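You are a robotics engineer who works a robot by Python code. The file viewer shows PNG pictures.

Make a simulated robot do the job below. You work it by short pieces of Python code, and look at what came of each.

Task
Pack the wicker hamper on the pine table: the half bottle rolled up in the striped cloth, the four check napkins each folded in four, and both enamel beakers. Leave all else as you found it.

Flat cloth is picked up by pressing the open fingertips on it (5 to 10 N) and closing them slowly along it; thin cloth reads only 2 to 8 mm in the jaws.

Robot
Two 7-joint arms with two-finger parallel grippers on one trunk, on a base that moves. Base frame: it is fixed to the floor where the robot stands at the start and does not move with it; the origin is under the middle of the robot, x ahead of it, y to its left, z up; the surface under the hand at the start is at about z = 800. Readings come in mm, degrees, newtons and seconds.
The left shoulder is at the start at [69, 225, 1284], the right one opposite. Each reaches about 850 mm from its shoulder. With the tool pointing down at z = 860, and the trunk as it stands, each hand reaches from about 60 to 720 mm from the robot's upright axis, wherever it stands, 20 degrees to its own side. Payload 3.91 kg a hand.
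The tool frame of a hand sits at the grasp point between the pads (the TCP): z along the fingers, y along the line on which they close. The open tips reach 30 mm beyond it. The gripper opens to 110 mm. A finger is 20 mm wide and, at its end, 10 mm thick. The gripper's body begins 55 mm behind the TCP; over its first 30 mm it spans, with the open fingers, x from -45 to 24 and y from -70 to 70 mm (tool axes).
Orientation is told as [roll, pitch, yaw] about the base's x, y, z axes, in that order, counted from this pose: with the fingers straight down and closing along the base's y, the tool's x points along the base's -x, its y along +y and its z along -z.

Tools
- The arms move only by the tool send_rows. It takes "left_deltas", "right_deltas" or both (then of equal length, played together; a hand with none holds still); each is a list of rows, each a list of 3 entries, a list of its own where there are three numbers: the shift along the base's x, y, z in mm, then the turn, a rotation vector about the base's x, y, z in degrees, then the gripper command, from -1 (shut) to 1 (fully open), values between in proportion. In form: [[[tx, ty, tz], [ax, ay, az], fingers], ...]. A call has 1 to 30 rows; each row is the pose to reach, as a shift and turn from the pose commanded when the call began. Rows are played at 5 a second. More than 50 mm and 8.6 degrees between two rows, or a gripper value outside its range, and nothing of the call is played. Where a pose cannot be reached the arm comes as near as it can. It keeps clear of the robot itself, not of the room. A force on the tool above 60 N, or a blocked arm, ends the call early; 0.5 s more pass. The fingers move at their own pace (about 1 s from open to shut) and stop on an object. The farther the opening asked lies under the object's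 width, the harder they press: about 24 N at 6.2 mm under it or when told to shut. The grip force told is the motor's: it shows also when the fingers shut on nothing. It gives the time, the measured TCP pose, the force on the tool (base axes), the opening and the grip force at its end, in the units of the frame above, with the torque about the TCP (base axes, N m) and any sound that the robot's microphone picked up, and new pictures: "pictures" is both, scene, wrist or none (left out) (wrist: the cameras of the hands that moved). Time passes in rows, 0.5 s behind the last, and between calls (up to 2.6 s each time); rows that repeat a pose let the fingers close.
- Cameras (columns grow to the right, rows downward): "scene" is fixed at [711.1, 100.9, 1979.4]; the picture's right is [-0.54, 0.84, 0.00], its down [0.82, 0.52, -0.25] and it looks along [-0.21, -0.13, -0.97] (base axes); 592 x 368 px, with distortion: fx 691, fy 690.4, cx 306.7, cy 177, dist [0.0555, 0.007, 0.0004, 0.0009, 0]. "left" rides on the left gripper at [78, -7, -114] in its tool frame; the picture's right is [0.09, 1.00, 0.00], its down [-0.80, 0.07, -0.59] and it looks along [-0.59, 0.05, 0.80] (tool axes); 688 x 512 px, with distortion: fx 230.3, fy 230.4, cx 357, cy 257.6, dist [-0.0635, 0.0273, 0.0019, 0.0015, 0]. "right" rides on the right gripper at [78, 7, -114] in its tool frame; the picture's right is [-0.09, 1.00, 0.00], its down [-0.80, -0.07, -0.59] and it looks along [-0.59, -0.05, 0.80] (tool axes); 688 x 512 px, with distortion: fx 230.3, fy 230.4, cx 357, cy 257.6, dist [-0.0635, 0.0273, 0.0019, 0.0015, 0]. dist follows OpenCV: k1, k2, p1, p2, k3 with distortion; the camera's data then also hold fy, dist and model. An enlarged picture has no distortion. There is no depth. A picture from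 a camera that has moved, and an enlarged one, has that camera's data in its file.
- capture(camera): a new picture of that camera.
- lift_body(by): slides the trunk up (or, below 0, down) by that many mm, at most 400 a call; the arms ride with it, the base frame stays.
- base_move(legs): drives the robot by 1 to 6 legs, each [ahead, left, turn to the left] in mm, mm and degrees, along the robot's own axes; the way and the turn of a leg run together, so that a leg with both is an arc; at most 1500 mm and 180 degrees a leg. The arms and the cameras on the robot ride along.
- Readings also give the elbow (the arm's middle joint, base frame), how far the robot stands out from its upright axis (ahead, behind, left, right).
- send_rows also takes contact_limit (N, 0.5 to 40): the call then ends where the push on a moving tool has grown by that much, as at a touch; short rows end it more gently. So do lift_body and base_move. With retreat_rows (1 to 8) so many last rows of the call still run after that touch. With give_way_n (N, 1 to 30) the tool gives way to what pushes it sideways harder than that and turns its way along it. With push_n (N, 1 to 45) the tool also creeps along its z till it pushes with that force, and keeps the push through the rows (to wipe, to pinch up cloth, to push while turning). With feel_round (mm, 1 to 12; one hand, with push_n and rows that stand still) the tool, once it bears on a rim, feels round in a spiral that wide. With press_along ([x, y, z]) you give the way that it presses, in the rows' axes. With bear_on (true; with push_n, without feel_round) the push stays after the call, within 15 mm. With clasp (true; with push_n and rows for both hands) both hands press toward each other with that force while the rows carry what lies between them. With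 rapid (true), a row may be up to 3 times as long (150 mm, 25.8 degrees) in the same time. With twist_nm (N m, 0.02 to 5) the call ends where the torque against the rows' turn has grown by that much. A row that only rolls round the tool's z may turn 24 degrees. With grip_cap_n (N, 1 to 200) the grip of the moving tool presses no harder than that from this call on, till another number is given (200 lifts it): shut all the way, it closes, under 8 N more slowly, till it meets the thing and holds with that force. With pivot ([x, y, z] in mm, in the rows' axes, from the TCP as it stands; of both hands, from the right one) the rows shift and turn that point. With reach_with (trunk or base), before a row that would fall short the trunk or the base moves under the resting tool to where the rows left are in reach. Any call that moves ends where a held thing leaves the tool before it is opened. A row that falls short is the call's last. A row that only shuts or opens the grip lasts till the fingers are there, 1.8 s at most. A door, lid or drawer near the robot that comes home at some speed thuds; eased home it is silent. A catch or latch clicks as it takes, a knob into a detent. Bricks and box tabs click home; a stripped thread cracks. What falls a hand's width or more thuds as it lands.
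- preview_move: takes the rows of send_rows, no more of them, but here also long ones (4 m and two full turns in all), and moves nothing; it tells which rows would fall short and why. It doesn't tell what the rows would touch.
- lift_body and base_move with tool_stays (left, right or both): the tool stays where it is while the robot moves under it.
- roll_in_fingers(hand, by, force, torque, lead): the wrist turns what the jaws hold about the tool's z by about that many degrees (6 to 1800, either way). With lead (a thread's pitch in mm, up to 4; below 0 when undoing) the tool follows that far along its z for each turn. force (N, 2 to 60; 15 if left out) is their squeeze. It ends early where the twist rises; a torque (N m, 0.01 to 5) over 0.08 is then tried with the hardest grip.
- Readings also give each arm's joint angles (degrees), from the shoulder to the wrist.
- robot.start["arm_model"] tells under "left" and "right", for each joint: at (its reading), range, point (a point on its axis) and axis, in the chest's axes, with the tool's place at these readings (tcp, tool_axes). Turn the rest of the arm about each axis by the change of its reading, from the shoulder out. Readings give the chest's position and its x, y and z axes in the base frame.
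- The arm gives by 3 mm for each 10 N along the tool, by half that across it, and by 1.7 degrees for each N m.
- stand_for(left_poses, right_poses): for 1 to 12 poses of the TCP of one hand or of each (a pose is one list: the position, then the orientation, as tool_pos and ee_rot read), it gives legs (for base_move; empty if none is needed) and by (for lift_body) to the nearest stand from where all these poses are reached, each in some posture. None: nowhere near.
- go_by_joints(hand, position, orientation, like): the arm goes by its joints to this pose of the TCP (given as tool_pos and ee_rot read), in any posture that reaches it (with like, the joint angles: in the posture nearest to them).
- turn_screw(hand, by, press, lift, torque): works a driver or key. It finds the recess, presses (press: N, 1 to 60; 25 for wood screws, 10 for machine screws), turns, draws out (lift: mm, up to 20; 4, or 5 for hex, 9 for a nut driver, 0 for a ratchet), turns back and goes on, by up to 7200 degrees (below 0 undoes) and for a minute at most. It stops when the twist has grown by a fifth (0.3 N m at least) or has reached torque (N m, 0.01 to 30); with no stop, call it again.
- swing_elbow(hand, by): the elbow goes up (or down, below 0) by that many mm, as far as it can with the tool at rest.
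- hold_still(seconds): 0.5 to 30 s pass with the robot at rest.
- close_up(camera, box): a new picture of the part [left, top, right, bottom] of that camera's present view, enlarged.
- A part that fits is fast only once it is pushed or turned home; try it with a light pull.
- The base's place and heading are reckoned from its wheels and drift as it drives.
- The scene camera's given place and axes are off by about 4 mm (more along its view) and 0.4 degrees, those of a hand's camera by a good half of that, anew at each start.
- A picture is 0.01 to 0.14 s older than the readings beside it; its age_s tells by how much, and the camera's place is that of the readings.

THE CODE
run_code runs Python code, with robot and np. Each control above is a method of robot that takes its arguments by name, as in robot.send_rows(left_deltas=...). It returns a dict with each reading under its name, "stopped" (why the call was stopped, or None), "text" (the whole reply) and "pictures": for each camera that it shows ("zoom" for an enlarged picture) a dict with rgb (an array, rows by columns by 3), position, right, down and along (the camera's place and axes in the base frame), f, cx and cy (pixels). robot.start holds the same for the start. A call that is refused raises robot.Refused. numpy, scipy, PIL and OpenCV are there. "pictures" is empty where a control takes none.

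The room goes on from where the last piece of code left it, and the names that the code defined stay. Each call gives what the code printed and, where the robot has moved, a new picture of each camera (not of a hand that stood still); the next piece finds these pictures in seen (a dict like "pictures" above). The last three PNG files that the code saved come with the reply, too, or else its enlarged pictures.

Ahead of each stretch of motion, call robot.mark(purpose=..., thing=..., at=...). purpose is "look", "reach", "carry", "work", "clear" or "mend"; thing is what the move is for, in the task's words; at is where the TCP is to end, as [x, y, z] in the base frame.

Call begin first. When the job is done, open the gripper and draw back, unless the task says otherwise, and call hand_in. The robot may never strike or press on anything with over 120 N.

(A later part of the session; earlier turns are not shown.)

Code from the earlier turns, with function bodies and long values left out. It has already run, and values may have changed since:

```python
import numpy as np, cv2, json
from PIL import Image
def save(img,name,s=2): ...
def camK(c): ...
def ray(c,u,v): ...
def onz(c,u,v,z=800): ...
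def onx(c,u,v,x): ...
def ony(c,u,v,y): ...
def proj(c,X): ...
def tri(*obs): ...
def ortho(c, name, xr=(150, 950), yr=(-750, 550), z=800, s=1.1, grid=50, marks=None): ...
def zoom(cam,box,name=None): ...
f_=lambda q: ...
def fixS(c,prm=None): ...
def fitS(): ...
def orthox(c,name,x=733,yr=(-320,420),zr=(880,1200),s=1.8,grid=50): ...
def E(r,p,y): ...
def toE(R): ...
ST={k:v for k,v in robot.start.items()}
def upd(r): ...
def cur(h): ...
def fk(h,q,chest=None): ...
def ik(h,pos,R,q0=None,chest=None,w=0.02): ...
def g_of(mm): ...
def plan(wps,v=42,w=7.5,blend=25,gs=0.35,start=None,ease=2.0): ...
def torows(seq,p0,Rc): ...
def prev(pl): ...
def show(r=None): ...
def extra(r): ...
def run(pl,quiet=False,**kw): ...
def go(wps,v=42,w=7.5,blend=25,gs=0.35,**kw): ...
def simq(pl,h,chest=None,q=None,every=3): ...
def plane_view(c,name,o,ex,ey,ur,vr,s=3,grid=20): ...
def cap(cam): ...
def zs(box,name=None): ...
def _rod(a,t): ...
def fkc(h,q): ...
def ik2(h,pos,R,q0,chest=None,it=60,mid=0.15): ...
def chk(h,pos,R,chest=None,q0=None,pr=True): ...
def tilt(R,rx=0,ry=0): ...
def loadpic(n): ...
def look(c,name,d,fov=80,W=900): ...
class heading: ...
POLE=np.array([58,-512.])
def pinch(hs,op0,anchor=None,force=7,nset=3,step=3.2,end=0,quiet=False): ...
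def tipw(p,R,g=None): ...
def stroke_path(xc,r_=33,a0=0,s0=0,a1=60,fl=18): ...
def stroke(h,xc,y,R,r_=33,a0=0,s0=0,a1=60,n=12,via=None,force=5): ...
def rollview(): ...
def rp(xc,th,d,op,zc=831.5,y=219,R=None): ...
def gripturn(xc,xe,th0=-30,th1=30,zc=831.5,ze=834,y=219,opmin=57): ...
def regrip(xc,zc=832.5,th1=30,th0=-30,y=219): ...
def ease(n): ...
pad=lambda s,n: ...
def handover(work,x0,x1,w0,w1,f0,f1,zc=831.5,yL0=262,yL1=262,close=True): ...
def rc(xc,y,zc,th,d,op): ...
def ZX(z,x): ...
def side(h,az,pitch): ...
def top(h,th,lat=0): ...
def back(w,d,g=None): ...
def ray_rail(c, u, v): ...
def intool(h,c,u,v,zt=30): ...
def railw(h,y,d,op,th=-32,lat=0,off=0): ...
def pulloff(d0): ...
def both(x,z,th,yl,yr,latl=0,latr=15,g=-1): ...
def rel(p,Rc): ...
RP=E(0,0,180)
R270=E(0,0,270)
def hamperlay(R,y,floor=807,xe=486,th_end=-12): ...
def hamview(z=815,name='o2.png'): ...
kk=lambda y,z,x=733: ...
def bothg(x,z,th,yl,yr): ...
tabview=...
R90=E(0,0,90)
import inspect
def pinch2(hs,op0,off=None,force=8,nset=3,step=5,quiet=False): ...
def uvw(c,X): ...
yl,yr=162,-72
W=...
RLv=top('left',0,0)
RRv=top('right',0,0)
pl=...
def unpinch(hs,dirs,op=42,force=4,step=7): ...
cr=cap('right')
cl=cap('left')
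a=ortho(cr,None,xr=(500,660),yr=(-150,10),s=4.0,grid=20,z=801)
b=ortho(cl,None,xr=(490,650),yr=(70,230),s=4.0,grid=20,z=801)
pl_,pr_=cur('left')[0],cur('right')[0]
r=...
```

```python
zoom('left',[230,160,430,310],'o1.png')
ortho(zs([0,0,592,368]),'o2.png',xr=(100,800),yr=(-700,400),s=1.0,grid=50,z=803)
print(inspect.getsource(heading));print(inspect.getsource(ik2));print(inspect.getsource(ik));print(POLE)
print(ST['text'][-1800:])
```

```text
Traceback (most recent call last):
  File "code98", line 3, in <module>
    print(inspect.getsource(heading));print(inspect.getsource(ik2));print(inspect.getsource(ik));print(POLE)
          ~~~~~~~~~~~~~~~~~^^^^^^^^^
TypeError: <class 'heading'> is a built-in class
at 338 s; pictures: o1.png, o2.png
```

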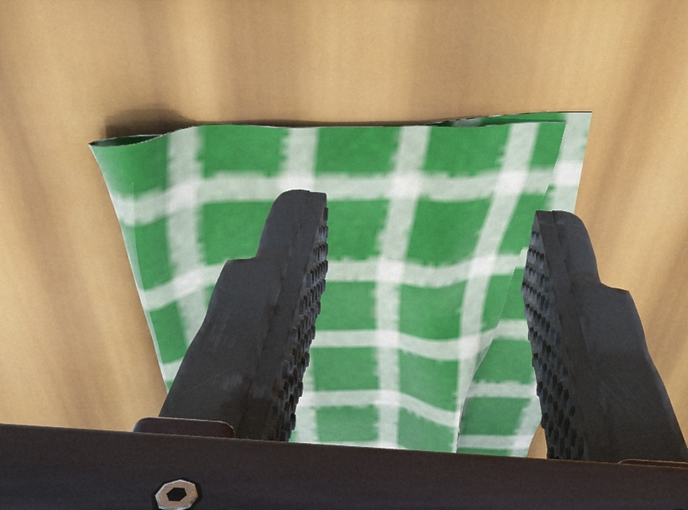

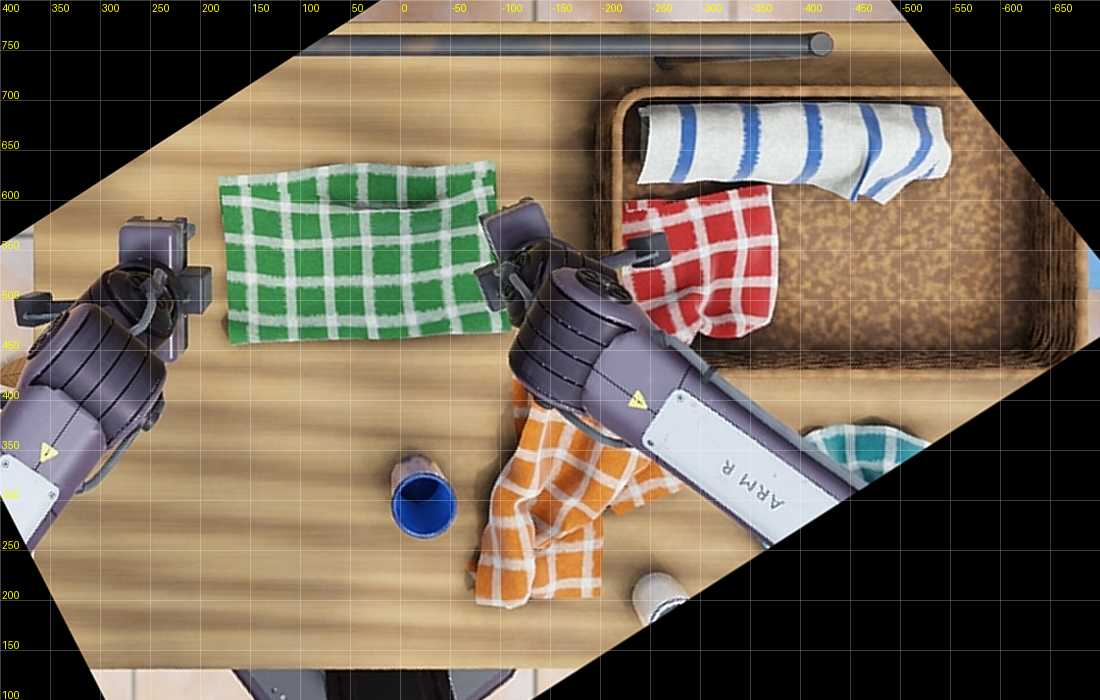

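```python
print(POLE)
print(ST['text'][-2200:])
print(toE(RP),toE(R90),toE(R270))
```

```text
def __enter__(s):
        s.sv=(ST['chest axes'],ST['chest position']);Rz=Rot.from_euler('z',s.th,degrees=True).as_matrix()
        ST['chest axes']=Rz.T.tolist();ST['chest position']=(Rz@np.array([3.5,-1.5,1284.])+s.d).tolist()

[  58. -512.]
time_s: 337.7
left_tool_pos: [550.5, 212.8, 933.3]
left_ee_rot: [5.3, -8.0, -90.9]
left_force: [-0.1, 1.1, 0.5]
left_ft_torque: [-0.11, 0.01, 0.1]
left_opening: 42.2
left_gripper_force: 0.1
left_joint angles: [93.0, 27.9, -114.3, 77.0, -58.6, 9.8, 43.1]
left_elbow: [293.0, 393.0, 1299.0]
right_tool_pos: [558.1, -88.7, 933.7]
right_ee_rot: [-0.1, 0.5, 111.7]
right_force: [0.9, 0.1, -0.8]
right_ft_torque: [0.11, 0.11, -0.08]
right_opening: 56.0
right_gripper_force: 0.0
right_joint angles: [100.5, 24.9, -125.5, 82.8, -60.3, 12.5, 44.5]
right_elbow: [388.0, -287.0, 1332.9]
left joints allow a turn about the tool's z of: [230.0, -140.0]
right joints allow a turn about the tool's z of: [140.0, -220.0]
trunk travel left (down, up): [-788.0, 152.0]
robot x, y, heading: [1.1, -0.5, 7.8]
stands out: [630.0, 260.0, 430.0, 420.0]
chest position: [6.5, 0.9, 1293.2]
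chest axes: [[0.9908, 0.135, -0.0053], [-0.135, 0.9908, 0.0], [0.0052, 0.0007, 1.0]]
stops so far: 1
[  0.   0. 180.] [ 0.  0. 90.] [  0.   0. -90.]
at 338 s; pictures: none, as the robot has not moved
```

```python
q0=[95,30,-118,90,-60,5,60]
def clr(h,pos,R,q0=q0):
    q,ep,er,mg,el=ik2(h,pos,R,q0)
    Pp=fk(h,q,None)[0]
    dm=min(np.linalg.norm((Pp[i]+(Pp[i+1]-Pp[i])*t)[:2]-POLE) for i in range(7) for t in np.linspace(0,1,6))
    return 'q %s err %.0f %.1f mg %.0f elbow %s post %.0f'%(q.round(0),ep,er,mg,el.round(0),dm)
for th in (7.8,15,22):
    with heading(th,8):
        print('heading',th)
        for w in hamperlay(R90,-457)[::3]+[tipw([560,-457,1040],tilt(R90,0,-15)),tipw([480,-457,900],R90)]:
            print('  ham',w[0].round(0),clr('right',w[0],w[1]))
        for p,R in [([330,-380,835],E(0,0,90)),([330,-380,835],E(0,0,135)),([330,-380,835],tilt(E(0,0,90),-20,0)),([660,-572,890],top('right',-10,-10)),([540,-583,890],top('right',0,0)),([200,-255,880],E(0,0,90))]:
            print('  ',p,toE(R).round(0),clr('right',np.array(p,float),R))
```

```text
heading 7.8
  ham [ 610. -457.  992.] q [ 88.  77. -99.  79. -56.  -3.  10.] err 0 0.0 mg 28 elbow [ 223. -487. 1287.] post 159
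  ham [ 480. -457.  856.] q [  67.   83. -100.   88.  -46.   -4.   12.] err 0 0.0 mg 38 elbow [ 188. -500. 1269.] post 127
  ham [ 552. -457. 1069.] q [ 110.   81. -107.   86.  -78.   -0.   12.] err 0 0.0 mg 6 elbow [ 201. -496. 1310.] post 139
  ham [ 480. -457.  930.] q [  86.   80. -104.   84.  -72.    1.   12.] err 0 0.0 mg 12 elbow [ 210. -493. 1283.] post 148
   [330, -380, 835] [ 0.  0. 90.] q [  59.   91. -102.  112.  -49.  -14.   24.] err 0 0.0 mg 32 elbow [ 150. -509. 1282.] post 92
   [330, -380, 835] [  0.   0. 135.] q [  60.   91. -103.  112.  -49.  -14.  -21.] err 0 0.0 mg 32 elbow [ 150. -509. 1282.] post 92
   [330, -380, 835] [-0. 20. 90.] q [  61.   79. -104.  114.  -67.  -36.   43.] err 0 0.0 mg 17 elbow [ 204. -492. 1252.] post 143
   [660, -572, 890] [-10.  10.  88.] q [  71.   36. -146.    6.  -32.   47.   25.] err 7 2.1 mg 1 elbow [ 351. -347. 1196.] post 281
   [540, -583, 890] [ 0.  0. 90.] q [  77.   54. -114.   26.  -66.   27.  -13.] err 0 0.0 mg 18 elbow [ 312. -420. 1242.] post 240
   [200, -255, 880] [ 0.  0. 90.] q [  51.   92. -105.  143.  -50.  -39.   44.] err 0 0.0 mg 1 elbow [ 143. -511. 1285.] post 85
heading 15
  ham [ 610. -457.  992.] q [ 88.  90. -99.  84. -55.  -3.   9.] err 0 0.0 mg 29 elbow [ 223. -484. 1289.] post 165
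  ham [ 480. -457.  856.] q [  65.   94. -103.   92.  -41.   -2.   13.] err 0 0.0 mg 43 elbow [ 200. -490. 1289.] post 144
  ham [ 552. -457. 1069.] q [ 71.  94. -67.  89. -80.  -1.  10.] err 0 0.0 mg 4 elbow [ 201. -490. 1302.] post 145
  ham [ 480. -457.  930.] q [  80.   92. -100.   88.  -71.    1.   11.] err 0 0.0 mg 13 elbow [ 211. -487. 1288.] post 155
   [330, -380, 835] [ 0.  0. 90.] q [  56.  100. -105.  115.  -42.  -13.   23.] err 0 0.0 mg 29 elbow [ 171. -496. 1308.] post 114
   [330, -380, 835] [  0.   0. 135.] q [  57.  101. -106.  115.  -42.  -13.  -22.] err 0 0.0 mg 29 elbow [ 170. -496. 1308.] post 114
   [330, -380, 835] [-0. 20. 90.] q [  55.   89. -103.  117.  -60.  -36.   42.] err 0 0.0 mg 24 elbow [ 221. -484. 1275.] post 163
   [660, -572, 890] [-10.  10.  88.] q [  72.   47. -136.   12.  -41.   40.   13.] err 0 0.0 mg 10 elbow [ 372. -351. 1213.] post 299
   [540, -583, 890] [ 0.  0. 90.] q [  73.   69. -107.   35.  -65.   22.  -13.] err 0 0.0 mg 19 elbow [ 310. -433. 1252.] post 245
   [200, -255, 880] [ 0.  0. 90.] q [  58.  104. -121.  143.  -38.  -40.   33.] err 15 1.7 mg 1 elbow [ 150. -498. 1314.] post 93
heading 22
  ham [ 610. -457.  992.] q [  90.  102. -101.   87.  -55.   -2.    7.] err 0 0.0 mg 29 elbow [ 222. -474. 1289.] post 169
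  ham [ 480. -457.  856.] q [  66.  103. -110.   94.  -36.   -0.   13.] err 0 0.0 mg 37 elbow [ 214. -476. 1307.] post 160
  ham [ 552. -457. 1069.] q [ 55. 110. -62.  94. -69.   8.  13.] err 0 0.0 mg 15 elbow [ 198. -474. 1349.] post 145
  ham [ 480. -457.  930.] q [ 73. 103. -97.  91. -67.   3.  11.] err 0 0.0 mg 17 elbow [ 216. -475. 1305.] post 163
   [330, -380, 835] [ 0.  0. 90.] q [  54.  109. -111.  117.  -35.  -11.   22.] err 0 0.0 mg 27 elbow [ 195. -477. 1333.] post 141
   [330, -380, 835] [  0.   0. 135.] q [  55.  109. -112.  116.  -35.  -11.  -24.] err 0 0.0 mg 28 elbow [ 193. -477. 1332.] post 139
   [330, -380, 835] [-0. 20. 90.] q [  50.   98. -105.  120.  -51.  -35.   40.] err 0 0.0 mg 24 elbow [ 243. -468. 1302.] post 191
   [660, -572, 890] [-10.  10.  88.] q [  69.   60. -117.   17.  -49.   29.   -0.] err 0 0.0 mg 15 elbow [ 383. -358. 1226.] post 315
   [540, -583, 890] [ 0.  0. 90.] q [  67.   81. -104.   41.  -62.   24.  -12.] err 0 0.0 mg 22 elbow [ 314. -432. 1263.] post 256
   [200, -255, 880] [ 0.  0. 90.] q [  52.  113. -126.  143.  -23.  -38.   23.] err 22 2.5 mg 1 elbow [ 171. -477. 1347.] post 118
at 338 s; pictures: none, as the robot has not moved
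```

```python
Rg2=E(0,0,183)
robot.mark(purpose='reach',thing='green check napkin, middle of the folded strip',at=[545,37,832])
pl=plan({'right':[([548,25,885],E(0,0,175),g_of(70)),([545,37,838],Rg2,g_of(70))]},v=34,w=8)
r=prev(pl)
if 'every row' in r['text']:
    r=run(pl)
    r=pinch2(['right'],70,None,force=8,nset=3,step=6)
    zoom('right',[280,150,430,290],'o1.png')
```

```text
every row is in reach
  >> right joints allow a turn about the tool's z of: [320.0, -160.0]
  >> stops so far: 1
L [550.7, 213.6, 933.4] [5.3, -8.0, -90.9] F [0.7, 2.3, -0.8] op 42.2 gf 0.1 q [94, 28, -115, 77, -58, 10, 44]
R [545.2, 35.7, 837.4] [0.2, 0.0, -177.0] F [0.7, -0.7, -0.1] op 71.0 gf 0.1 q [85, 1, -126, 59, -56, 13, -22]
t 341.4 chest [6.3, 1.8, 1292.9] base [1.0, -0.4, 7.8]
  >> left_mean force: [-0.2, 0.46, -0.55]
  >> right_mean force: [-0.09, 0.1, 7.29]
  >> right joints allow a turn about the tool's z of: [320.0, -160.0]
  >> stops so far: 1
L [550.3, 213.6, 933.6] [5.3, -8.0, -90.9] F [-0.1, 0.2, -1.7] op 42.2 gf 0.1 q [93, 28, -115, 77, -58, 10, 43]
R [545.5, 37.2, 831.3] [0.2, -0.1, -176.7] F [0.2, 0.8, 8.1] op 3.4 gf 5.7 q [84, 0, -126, 56, -56, 13, -23]
t 348.0 chest [5.2, 1.8, 1292.9] base [1.1, -0.5, 7.8]
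at 348 s; pictures: scene, right, o1.png
```

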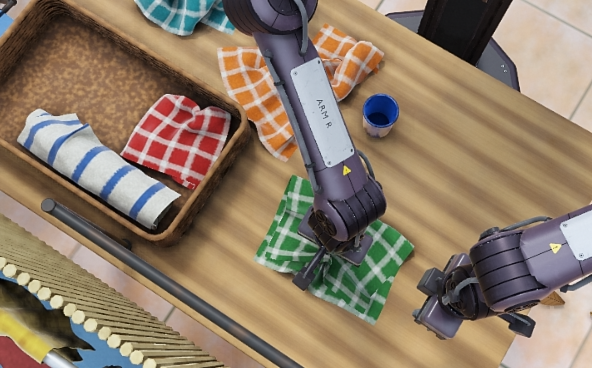

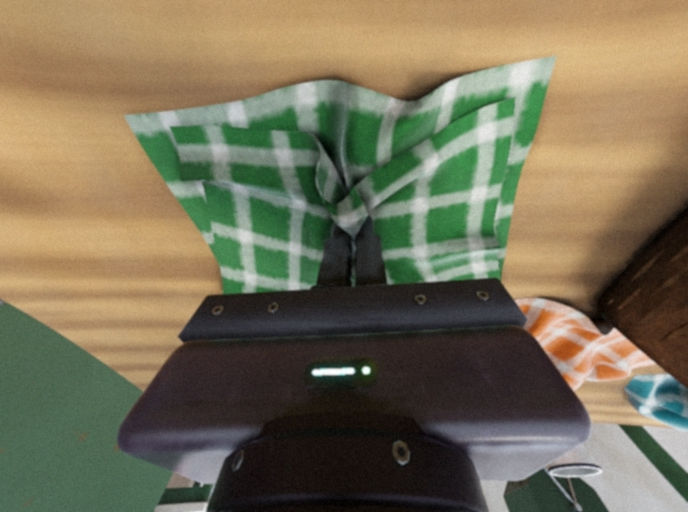

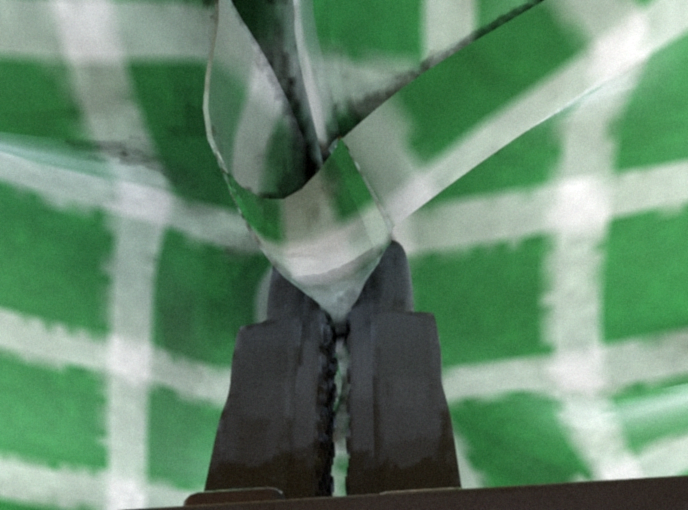

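```python
robot.mark(purpose='work',thing='green check napkin, second fold',at=[545,37,985])
pl=plan({'right':[([545,37,985],Rg2,-1)]},v=20)
r=run(pl)
zoom('right',[250,90,460,290],'o1.png');zoom('left',[230,160,480,330],'o2.png')
```

```text
>> right joints allow a turn about the tool's z of: [200.0, -170.0]
  >> stops so far: 1
L [550.7, 213.6, 933.4] [5.3, -8.0, -90.9] F [-0.1, 0.7, -1.0] op 42.2 gf 0.0 q [94, 28, -115, 77, -58, 10, 44]
R [544.9, 35.7, 982.0] [0.3, -0.2, -177.2] F [0.4, -0.4, -1.5] op 3.2 gf 5.0 q [100, 8, -116, 74, -69, 17, -19]
t 350.5 chest [6.3, 1.7, 1292.9] base [1.0, -0.4, 7.8]
at 351 s; pictures: scene, right, o1.png, o2.png
```

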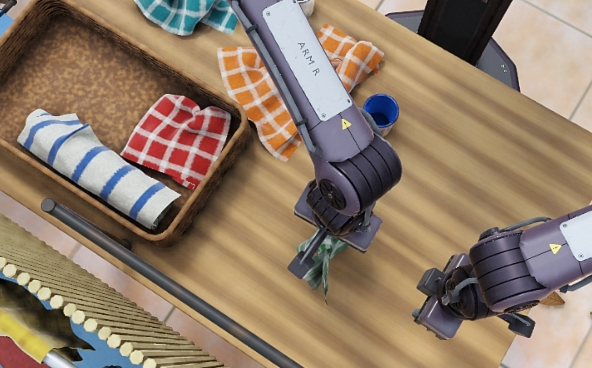

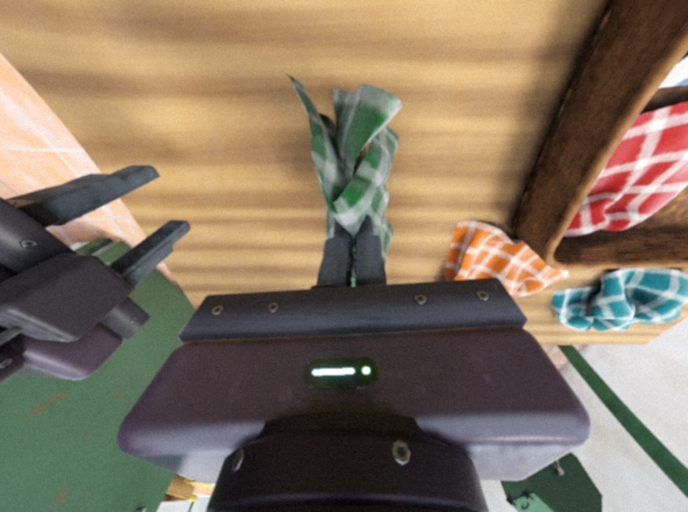

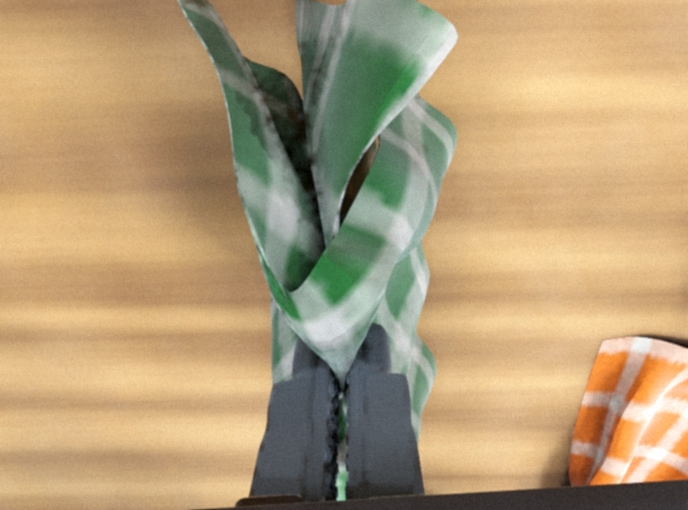

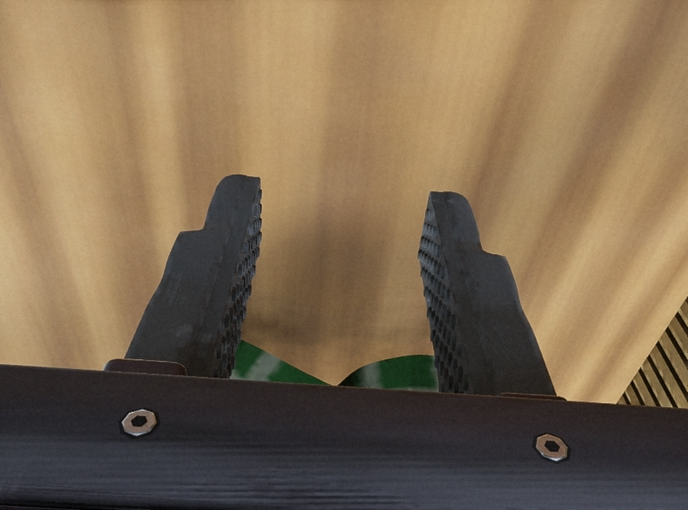

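```python
Y2=-457
robot.mark(purpose='carry',thing='green check napkin to the hamper',at=[480,Y2,856])
Rh=tilt(R90,-6,0)
pl=plan({'right':[([555,-20,1075],tilt(E(0,0,165),0,-8),-1),tipw([600,-300,1062],tilt(E(0,0,112),0,-18),-1),tipw([620,Y2,1015],tilt(Rh,0,-24),-1)]},v=30,w=7)
r=prev(pl);q=simq(pl,'right')
if 'every row' in r['text']:
    r=run(pl,grip_cap_n=200);print(ST['right_elbow'])
    zoom('right',[250,90,460,290],'o1.png');hamview()
```

```text
every row is in reach
0 [546.  29. 993.] [ 101.   10. -116.   75.  -70.   16.  -18.] 0.0 0.0 elbow [ 398. -205. 1344.]
3 [ 554.  -18. 1062.] [ 109.   22. -112.   87.  -74.   12.   -4.] 0.0 0.0 elbow [ 384. -266. 1379.]
6 [ 565.  -99. 1079.] [ 112.   36. -111.   96.  -75.    7.    6.] 0.0 0.0 elbow [ 359. -340. 1380.]
9 [ 576. -186. 1084.] [ 113.   51. -113.   99.  -74.    3.   12.] 0.0 0.0 elbow [ 321. -403. 1368.]
12 [ 587. -274. 1088.] [ 115.   62. -114.   98.  -74.   -0.   15.] 0.0 0.0 elbow [ 280. -446. 1352.]
15 [ 597. -359. 1072.] [ 114.   71. -115.   93.  -70.   -4.   16.] 0.0 0.0 elbow [ 246. -471. 1333.]
18 [ 607. -442. 1046.] [ 112.   76. -117.   86.  -63.   -7.   16.] 0.0 0.0 elbow [ 225. -484. 1317.]
19 [ 608. -454. 1042.] [ 111.   77. -118.   85.  -62.   -7.   16.] 0.0 0.0 elbow [ 223. -485. 1316.]
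  >> right joints allow a turn about the tool's z of: [150.0, -190.0]
  >> stops so far: 1
L [550.8, 212.1, 933.6] [5.3, -7.9, -90.9] F [-1.6, 0.5, -0.6] op 42.2 gf 0.0 q [93, 28, -115, 77, -58, 10, 43]
R [606.9, -453.4, 1042.0] [-24.4, 5.5, 87.5] F [1.3, 1.2, -2.0] op 3.2 gf 5.3 q [112, 78, -119, 87, -62, -8, 17]
t 356.8 chest [5.6, -1.1, 1293.6] base [1.1, -0.4, 7.8]
[217.0, -490.0, 1316.0]
at 357 s; pictures: scene, right, o1.png, o2.png
```

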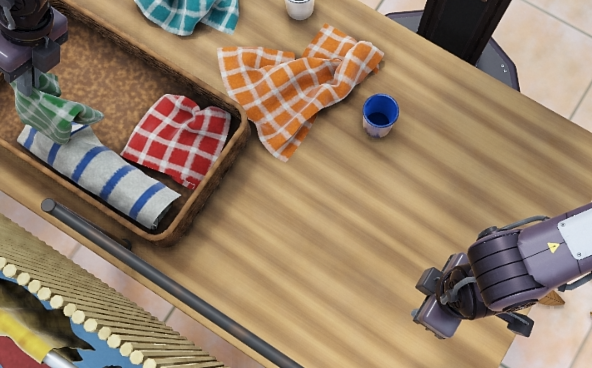

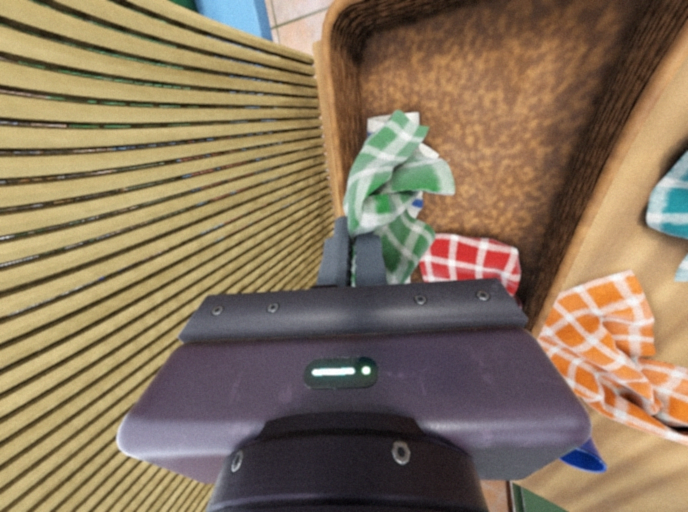

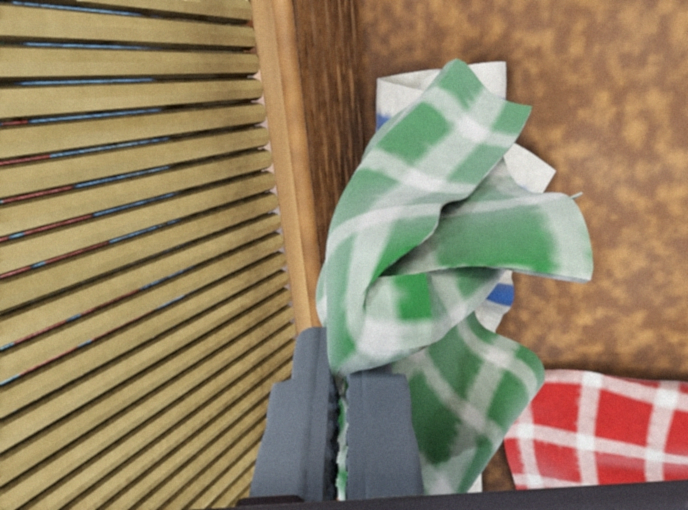

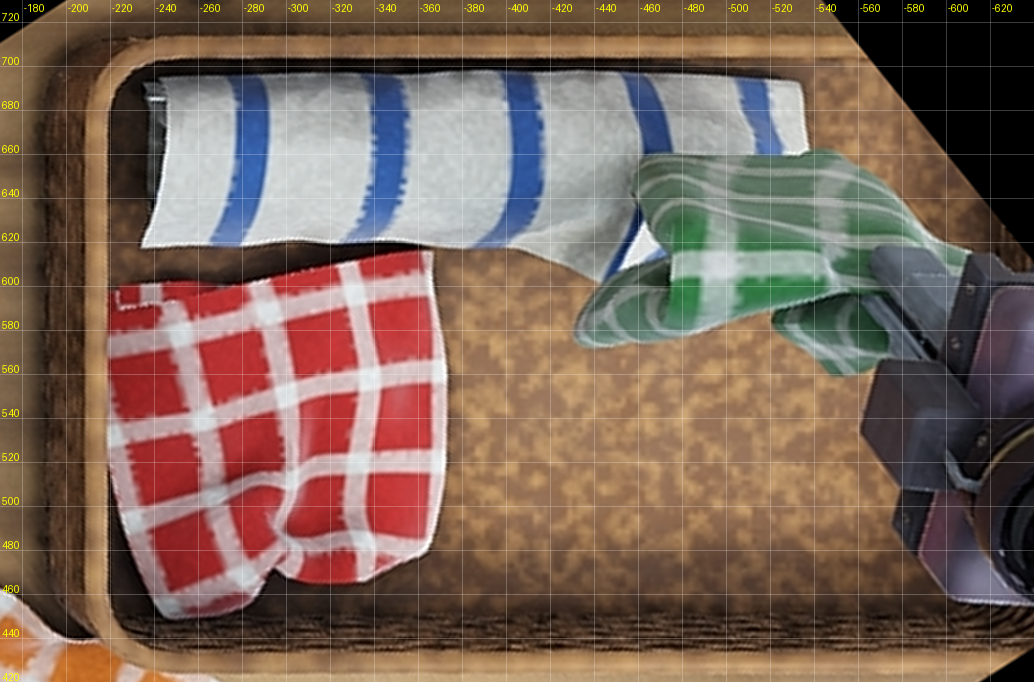

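```python
Rh=tilt(R90,-8,0)
W=[tipw([660,Y2,992],tilt(Rh,0,-26),-1),tipw([648,Y2,962],tilt(Rh,0,-26),-1),tipw([598,Y2,912],tilt(Rh,0,-24),-1),tipw([535,Y2,857],tilt(Rh,0,-20),-1),tipw([492,Y2,829],tilt(Rh,0,-13),-1)]
pl=plan({'right':W},v=15,blend=10)
r=prev(pl);q=simq(pl,'right')
if 'every row' in r['text']:
    r=run(pl);print(ST['right_elbow'])
    zoom('right',[200,90,460,290],'o1.png');hamview()
```

```text
every row is in reach
0 [ 612. -453. 1039.] [ 111.   76. -119.   84.  -60.   -7.   17.] 0.0 0.0 elbow [ 227. -486. 1317.]
3 [ 642. -453. 1016.] [ 106.   70. -120.   78.  -54.   -7.   18.] 0.0 0.0 elbow [ 255. -471. 1317.]
6 [ 627. -453.  981.] [ 103.   71. -122.   81.  -49.   -8.   19.] 0.0 0.0 elbow [ 249. -475. 1308.]
9 [ 597. -453.  951.] [ 101.   75. -123.   85.  -47.  -11.   19.] 0.0 0.0 elbow [ 234. -483. 1300.]
12 [ 567. -453.  922.] [  99.   78. -125.   89.  -44.  -12.   19.] 0.0 0.0 elbow [ 221. -489. 1294.]
15 [ 535. -453.  894.] [  96.   80. -127.   91.  -42.  -14.   19.] 0.0 0.0 elbow [ 211. -493. 1289.]
18 [ 501. -453.  869.] [  94.   80. -129.   92.  -43.  -13.   19.] 0.0 0.0 elbow [ 209. -494. 1286.]
20 [ 485. -453.  858.] [  93.   80. -130.   92.  -44.  -13.   20.] 0.0 0.0 elbow [ 210. -494. 1285.]
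  >> right joints allow a turn about the tool's z of: [150.0, -190.0]
  >> stops so far: 1
L [550.8, 212.0, 933.6] [5.3, -7.9, -90.9] F [0.5, 0.5, 0.4] op 42.2 gf 0.1 q [93, 28, -115, 77, -58, 10, 43]
R [485.5, -452.6, 858.0] [-13.0, 7.7, 88.4] F [0.7, -1.1, -1.2] op 3.2 gf 5.5 q [90, 81, -125, 93, -45, -14, 19]
t 362.5 chest [5.3, -1.2, 1292.7] base [1.0, -0.4, 7.8]
[202.0, -496.0, 1281.0]
at 362 s; pictures: scene, right, o1.png, o2.png
```

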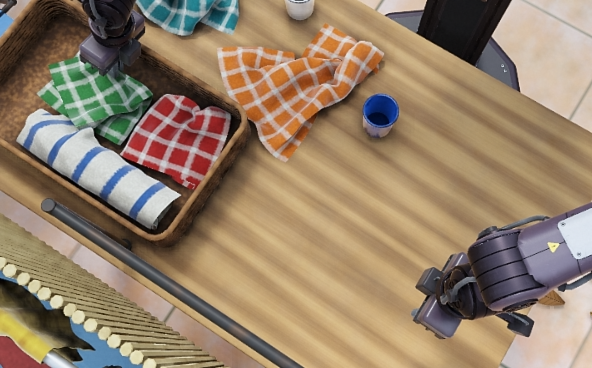

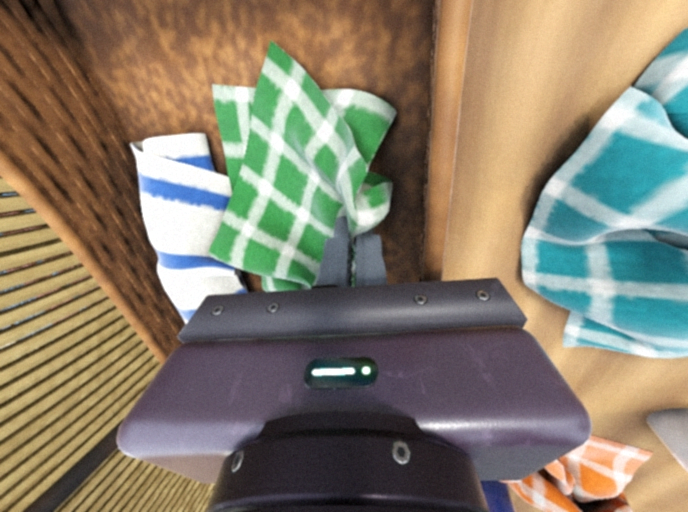

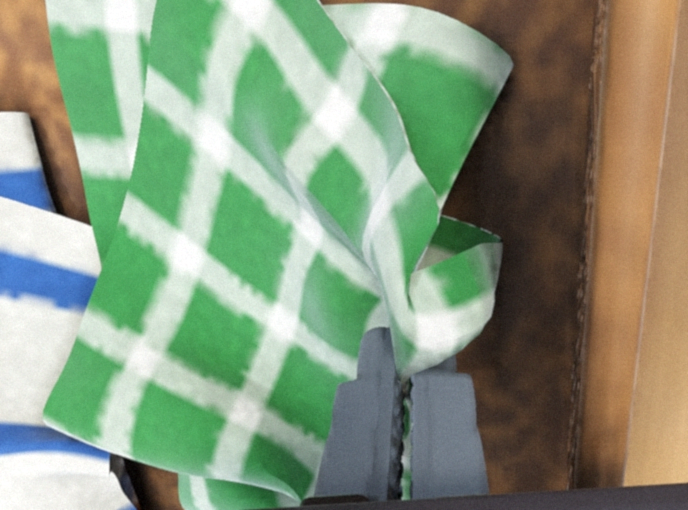

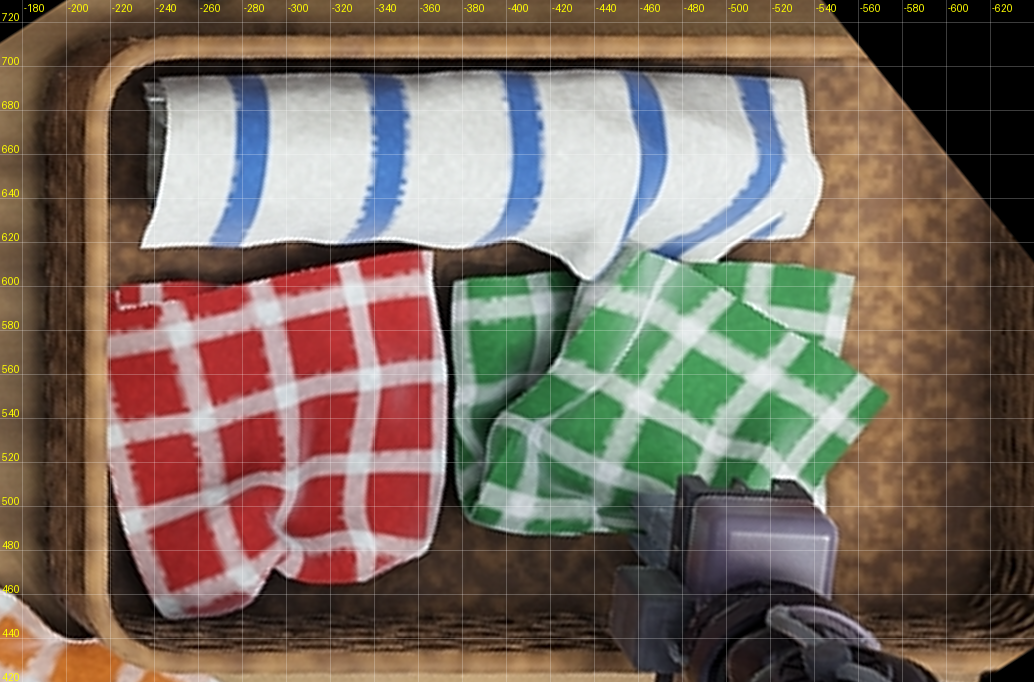

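```python
robot.mark(purpose='clear',thing='green check napkin',at=[510,Y2+10,950])
Rh=tilt(R90,-8,0)
W=[tipw([482,Y2,822],tilt(Rh,0,-9),-1),tipw([481,Y2,822],tilt(Rh,0,-7),g_of(7)),tipw([480,Y2,826],tilt(Rh,0,-6),g_of(16)),tipw([479,Y2,848],tilt(Rh,0,-4),g_of(18)),tipw([485,Y2+5,885],tilt(Rh,0,-6),g_of(22)),tipw([500,Y2+15,925],tilt(Rh,0,-12),g_of(30))]
pl=plan({'right':W},v=12,blend=4,gs=0.09)
r=run(pl);print(ST['right_elbow'])
zoom('right',[200,90,460,290],'o1.png');hamview()
```

```text
>> right joints allow a turn about the tool's z of: [150.0, -190.0]
  >> stops so far: 1
L [550.9, 212.1, 933.6] [5.3, -7.9, -90.9] F [-0.6, 0.5, 0.9] op 42.2 gf 0.0 q [93, 28, -115, 77, -58, 10, 43]
R [494.1, -438.1, 953.5] [-12.3, 8.1, 88.2] F [0.3, -0.1, -2.5] op 29.0 gf 0.1 q [99, 86, -115, 101, -66, -14, 22]
t 365.9 chest [5.3, -1.1, 1292.7] base [1.1, -0.4, 7.8]
[179.0, -503.0, 1291.0]
at 366 s; pictures: scene, right, o1.png, o2.png
```

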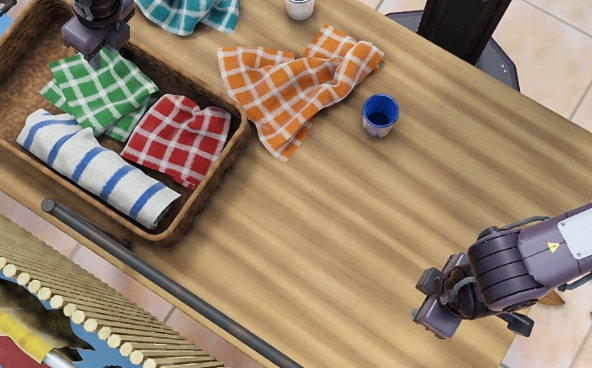

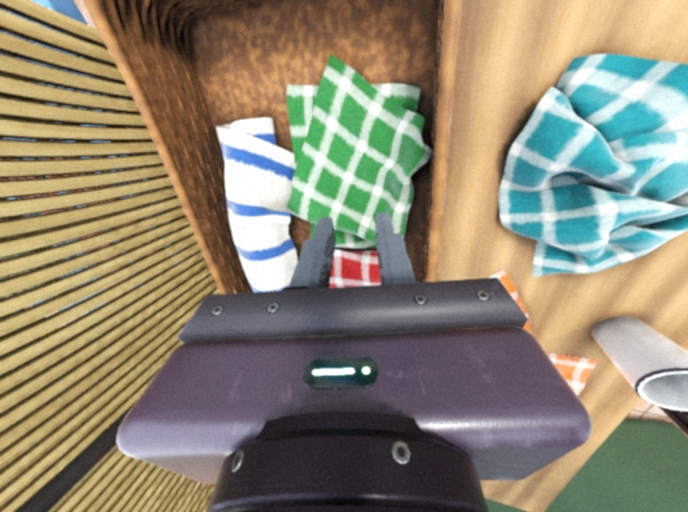

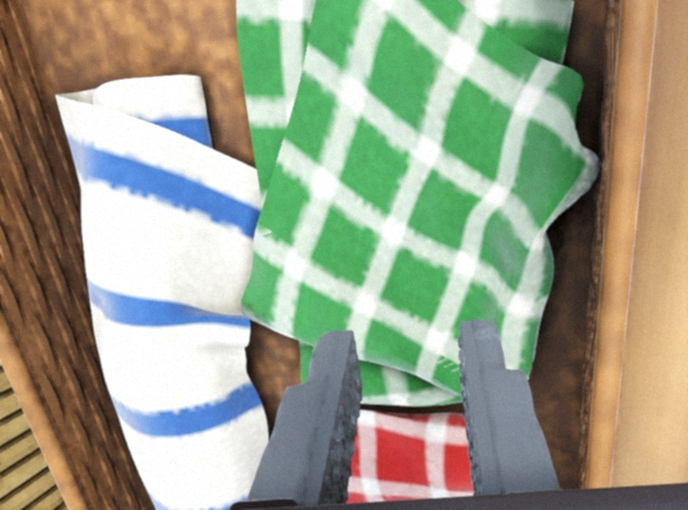

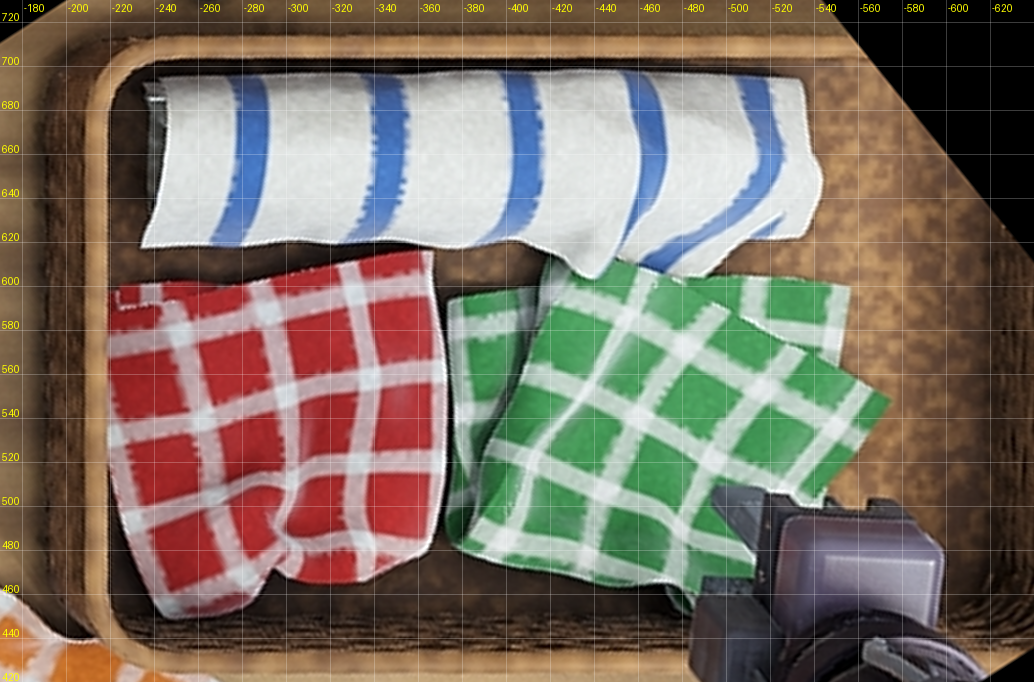

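```python
zr=zoom('right',[250,40,450,260],'o1.png')
ortho(zr,'o3.png',xr=(430,660),yr=(-600,-350),s=3.6,grid=20,z=812)
sc=zs([20,30,180,160])
ortho(sc,'o2.png',xr=(430,660),yr=(-600,-350),s=3.6,grid=20,z=812)
print(zr['position'])
```

```text
[ 460.9 -499.4 1073.2]
at 366 s; pictures: o1.png, o3.png, o2.png
```

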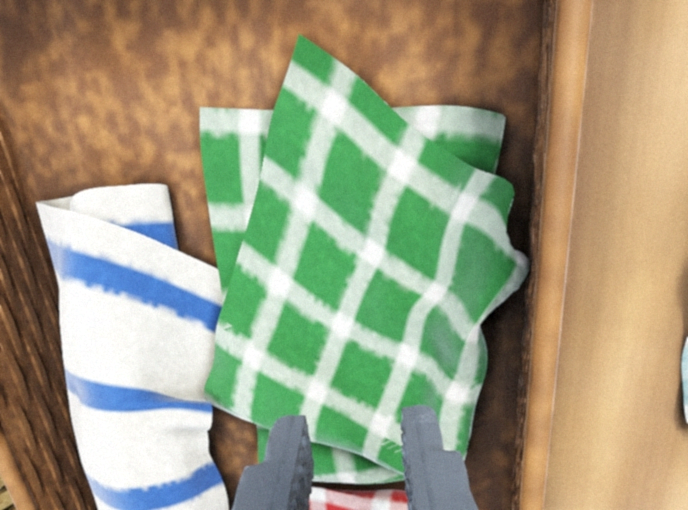

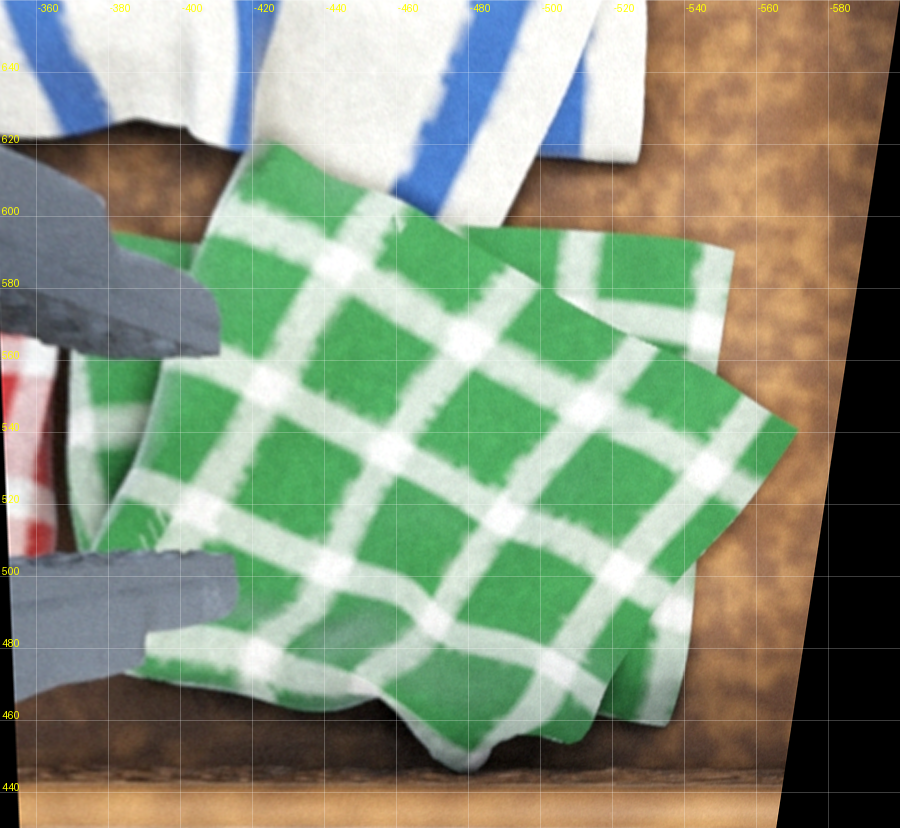

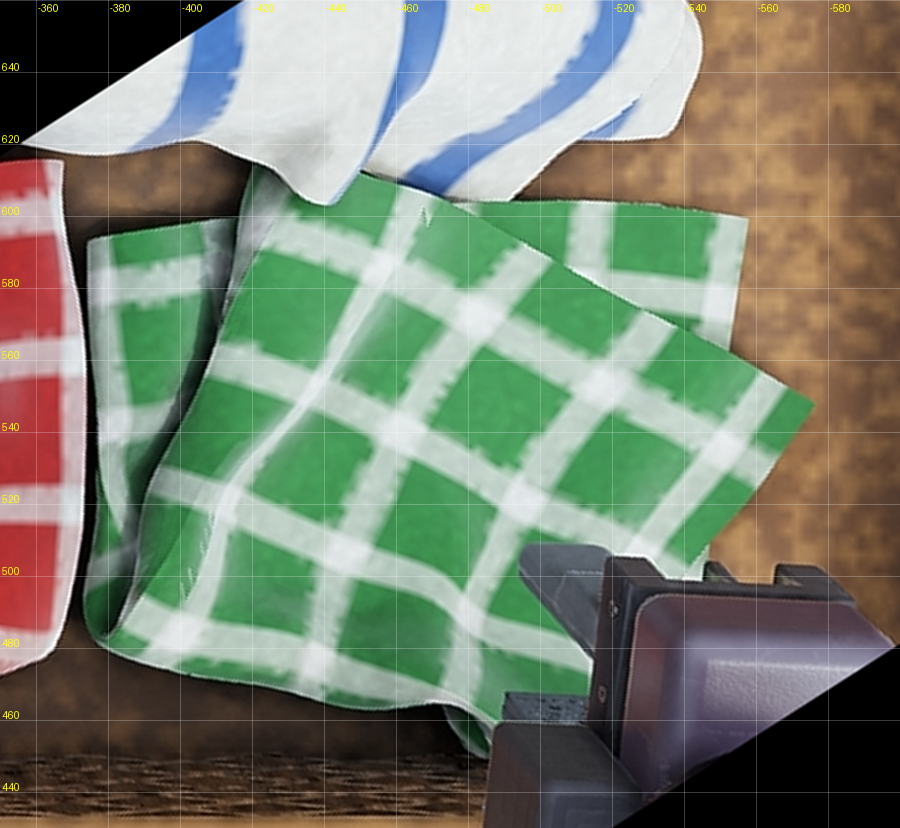

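```python
Rf=E(0,0,162);a=np.array([np.sin(np.radians(18)),np.cos(np.radians(18)),0])
pc=np.array([574,-427,845.5])
robot.mark(purpose='mend',thing='green check napkin, square the upper half',at=pc.tolist())
pl=plan({'right':[([560,-428,915],E(0,0,140),g_of(50)),(pc+[0,0,28],Rf,g_of(50)),(pc,Rf,g_of(50))]},v=22,w=8,blend=12)
r=prev(pl);q=simq(pl,'right')
if 'every row' in r['text']:
    r=run(pl);print(ST['right_elbow'])
    zoom('right',[230,120,470,300],'o1.png')
```

```text
every row is in reach
0 [ 498. -438.  951.] [  99.   84. -115.   98.  -65.  -13.   18.] 0.0 0.0 elbow [ 190. -501. 1292.]
3 [ 525. -433.  936.] [  97.   76. -117.   87.  -64.   -3.   -4.] 0.0 0.0 elbow [ 230. -485. 1295.]
6 [ 552. -429.  920.] [  95.   65. -120.   73.  -64.    9.  -26.] 0.0 0.0 elbow [ 279. -455. 1295.]
9 [ 569. -427.  887.] [  91.   56. -125.   62.  -59.   16.  -47.] 0.0 0.0 elbow [ 312. -427. 1284.]
12 [ 574. -427.  846.] [  85.   51. -127.   56.  -53.   19.  -53.] 0.0 0.0 elbow [ 327. -409. 1263.]
  >> right joints allow a turn about the tool's z of: [250.0, -130.0]
  >> stops so far: 1
L [550.8, 212.0, 933.8] [5.3, -7.9, -90.9] F [-0.2, 2.0, 1.9] op 42.2 gf 0.0 q [94, 28, -115, 77, -58, 10, 43]
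R [573.8, -426.8, 845.6] [-0.2, -0.1, 161.9] F [0.1, -0.8, 0.1] op 50.5 gf 0.0 q [84, 53, -123, 57, -55, 16, -54]
t 368.9 chest [6.1, -0.9, 1293.0] base [1.1, -0.4, 7.8]
[319.0, -416.0, 1261.0]
at 369 s; pictures: scene, right, o1.png
```

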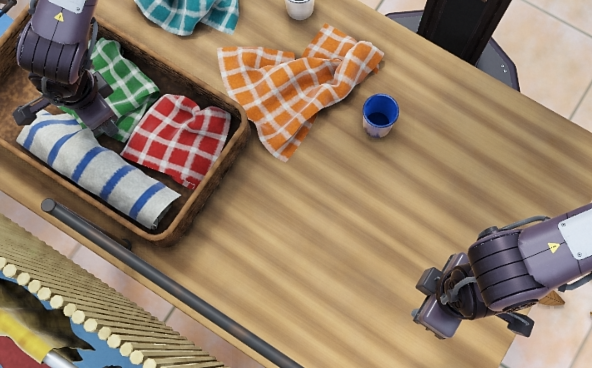

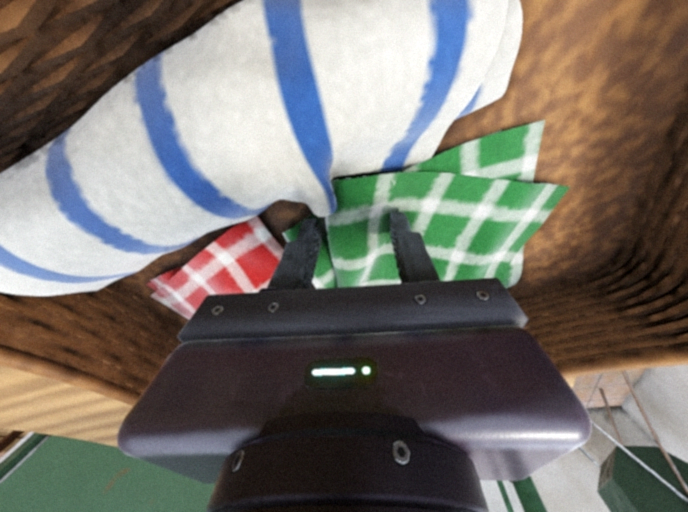

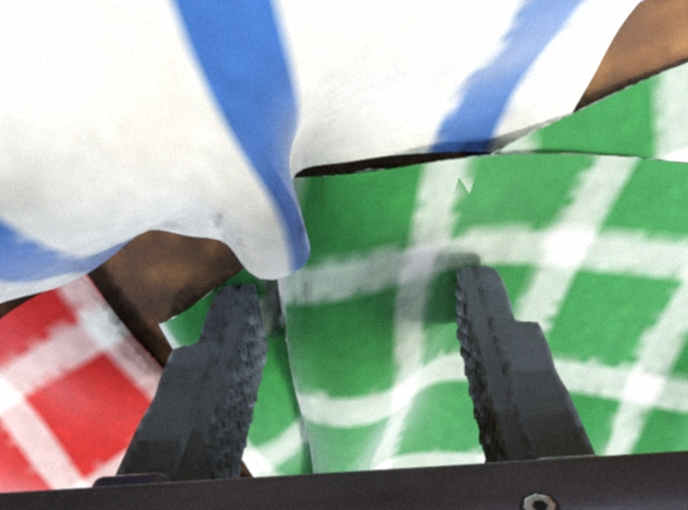

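```python
p0=cur('right')[0]
seq=[]
for o in (42,34,26,18,10):
    seq.append((p0+a*(50-o)/2*0.8,Rf,g_of(o)))
seq+=[(p0+a*19,Rf,-1)]*3
r=run({'right':seq})
zoom('right',[230,120,470,300],'o1.png')
```

```text
  >> left_mean force: [-0.13, 1.95, 2.05]
  >> right_mean force: [1.04, -1.15, 0.53]
  >> right joints allow a turn about the tool's z of: [250.0, -130.0]
  >> stops so far: 1
L [550.8, 212.1, 933.7] [5.3, -7.9, -90.9] F [-0.1, 2.0, 2.0] op 42.2 gf 0.0 q [93, 28, -115, 77, -58, 10, 43]
R [580.0, -408.6, 846.3] [0.3, 0.1, 161.7] F [1.0, -1.1, 1.5] op 1.8 gf 24.1 q [84, 52, -122, 58, -56, 15, -52]
t 370.9 chest [5.9, -0.6, 1293.0] base [1.0, -0.4, 7.8]
at 371 s; pictures: scene, right, o1.png
```

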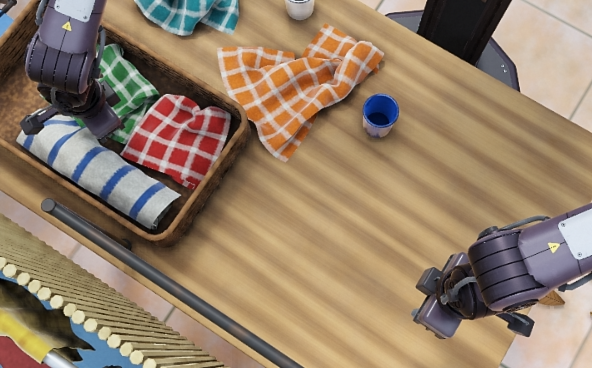

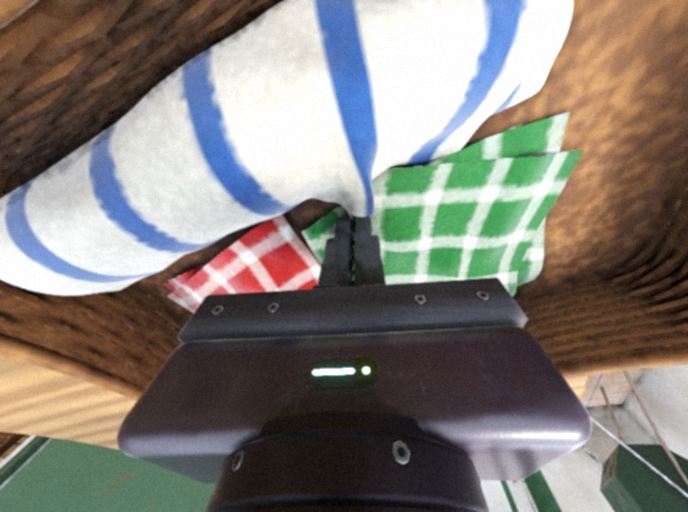

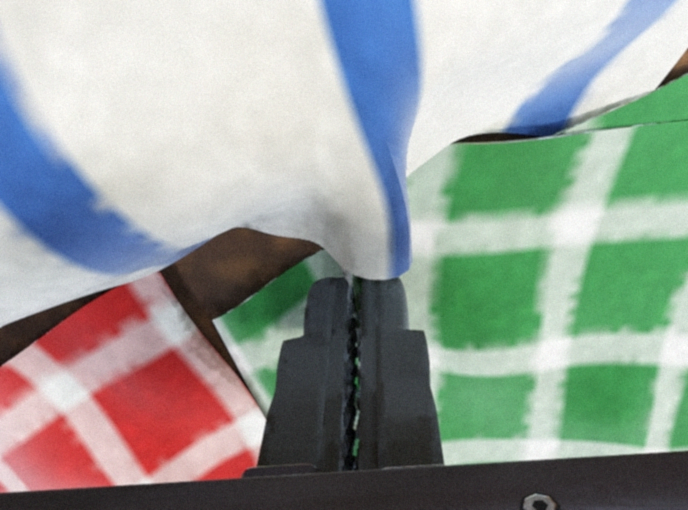

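```python
r=go({'right':[([575,-398,853],E(0,0,170),-1),([570,-380,850],E(0,0,180),-1)]},v=9,w=4,blend=4)
zoom('right',[230,100,600,320],'o1.png')
ortho(cap('right'),'o2.png',xr=(430,660),yr=(-600,-330),s=3.4,grid=20,z=812)
```

```text
>> right joints allow a turn about the tool's z of: [260.0, -110.0]
  >> stops so far: 1
L [550.8, 212.0, 933.6] [5.3, -7.9, -90.9] F [0.0, 2.0, 1.8] op 42.2 gf 0.0 q [94, 28, -115, 77, -58, 10, 43]
R [570.1, -380.1, 849.3] [0.0, 0.0, -179.6] F [0.9, -0.5, -1.3] op 1.8 gf 23.7 q [87, 53, -124, 65, -55, 13, -65]
t 372.8 chest [6.2, -0.7, 1293.0] base [1.1, -0.4, 7.8]
at 373 s; pictures: scene, right, o1.png, o2.png
```

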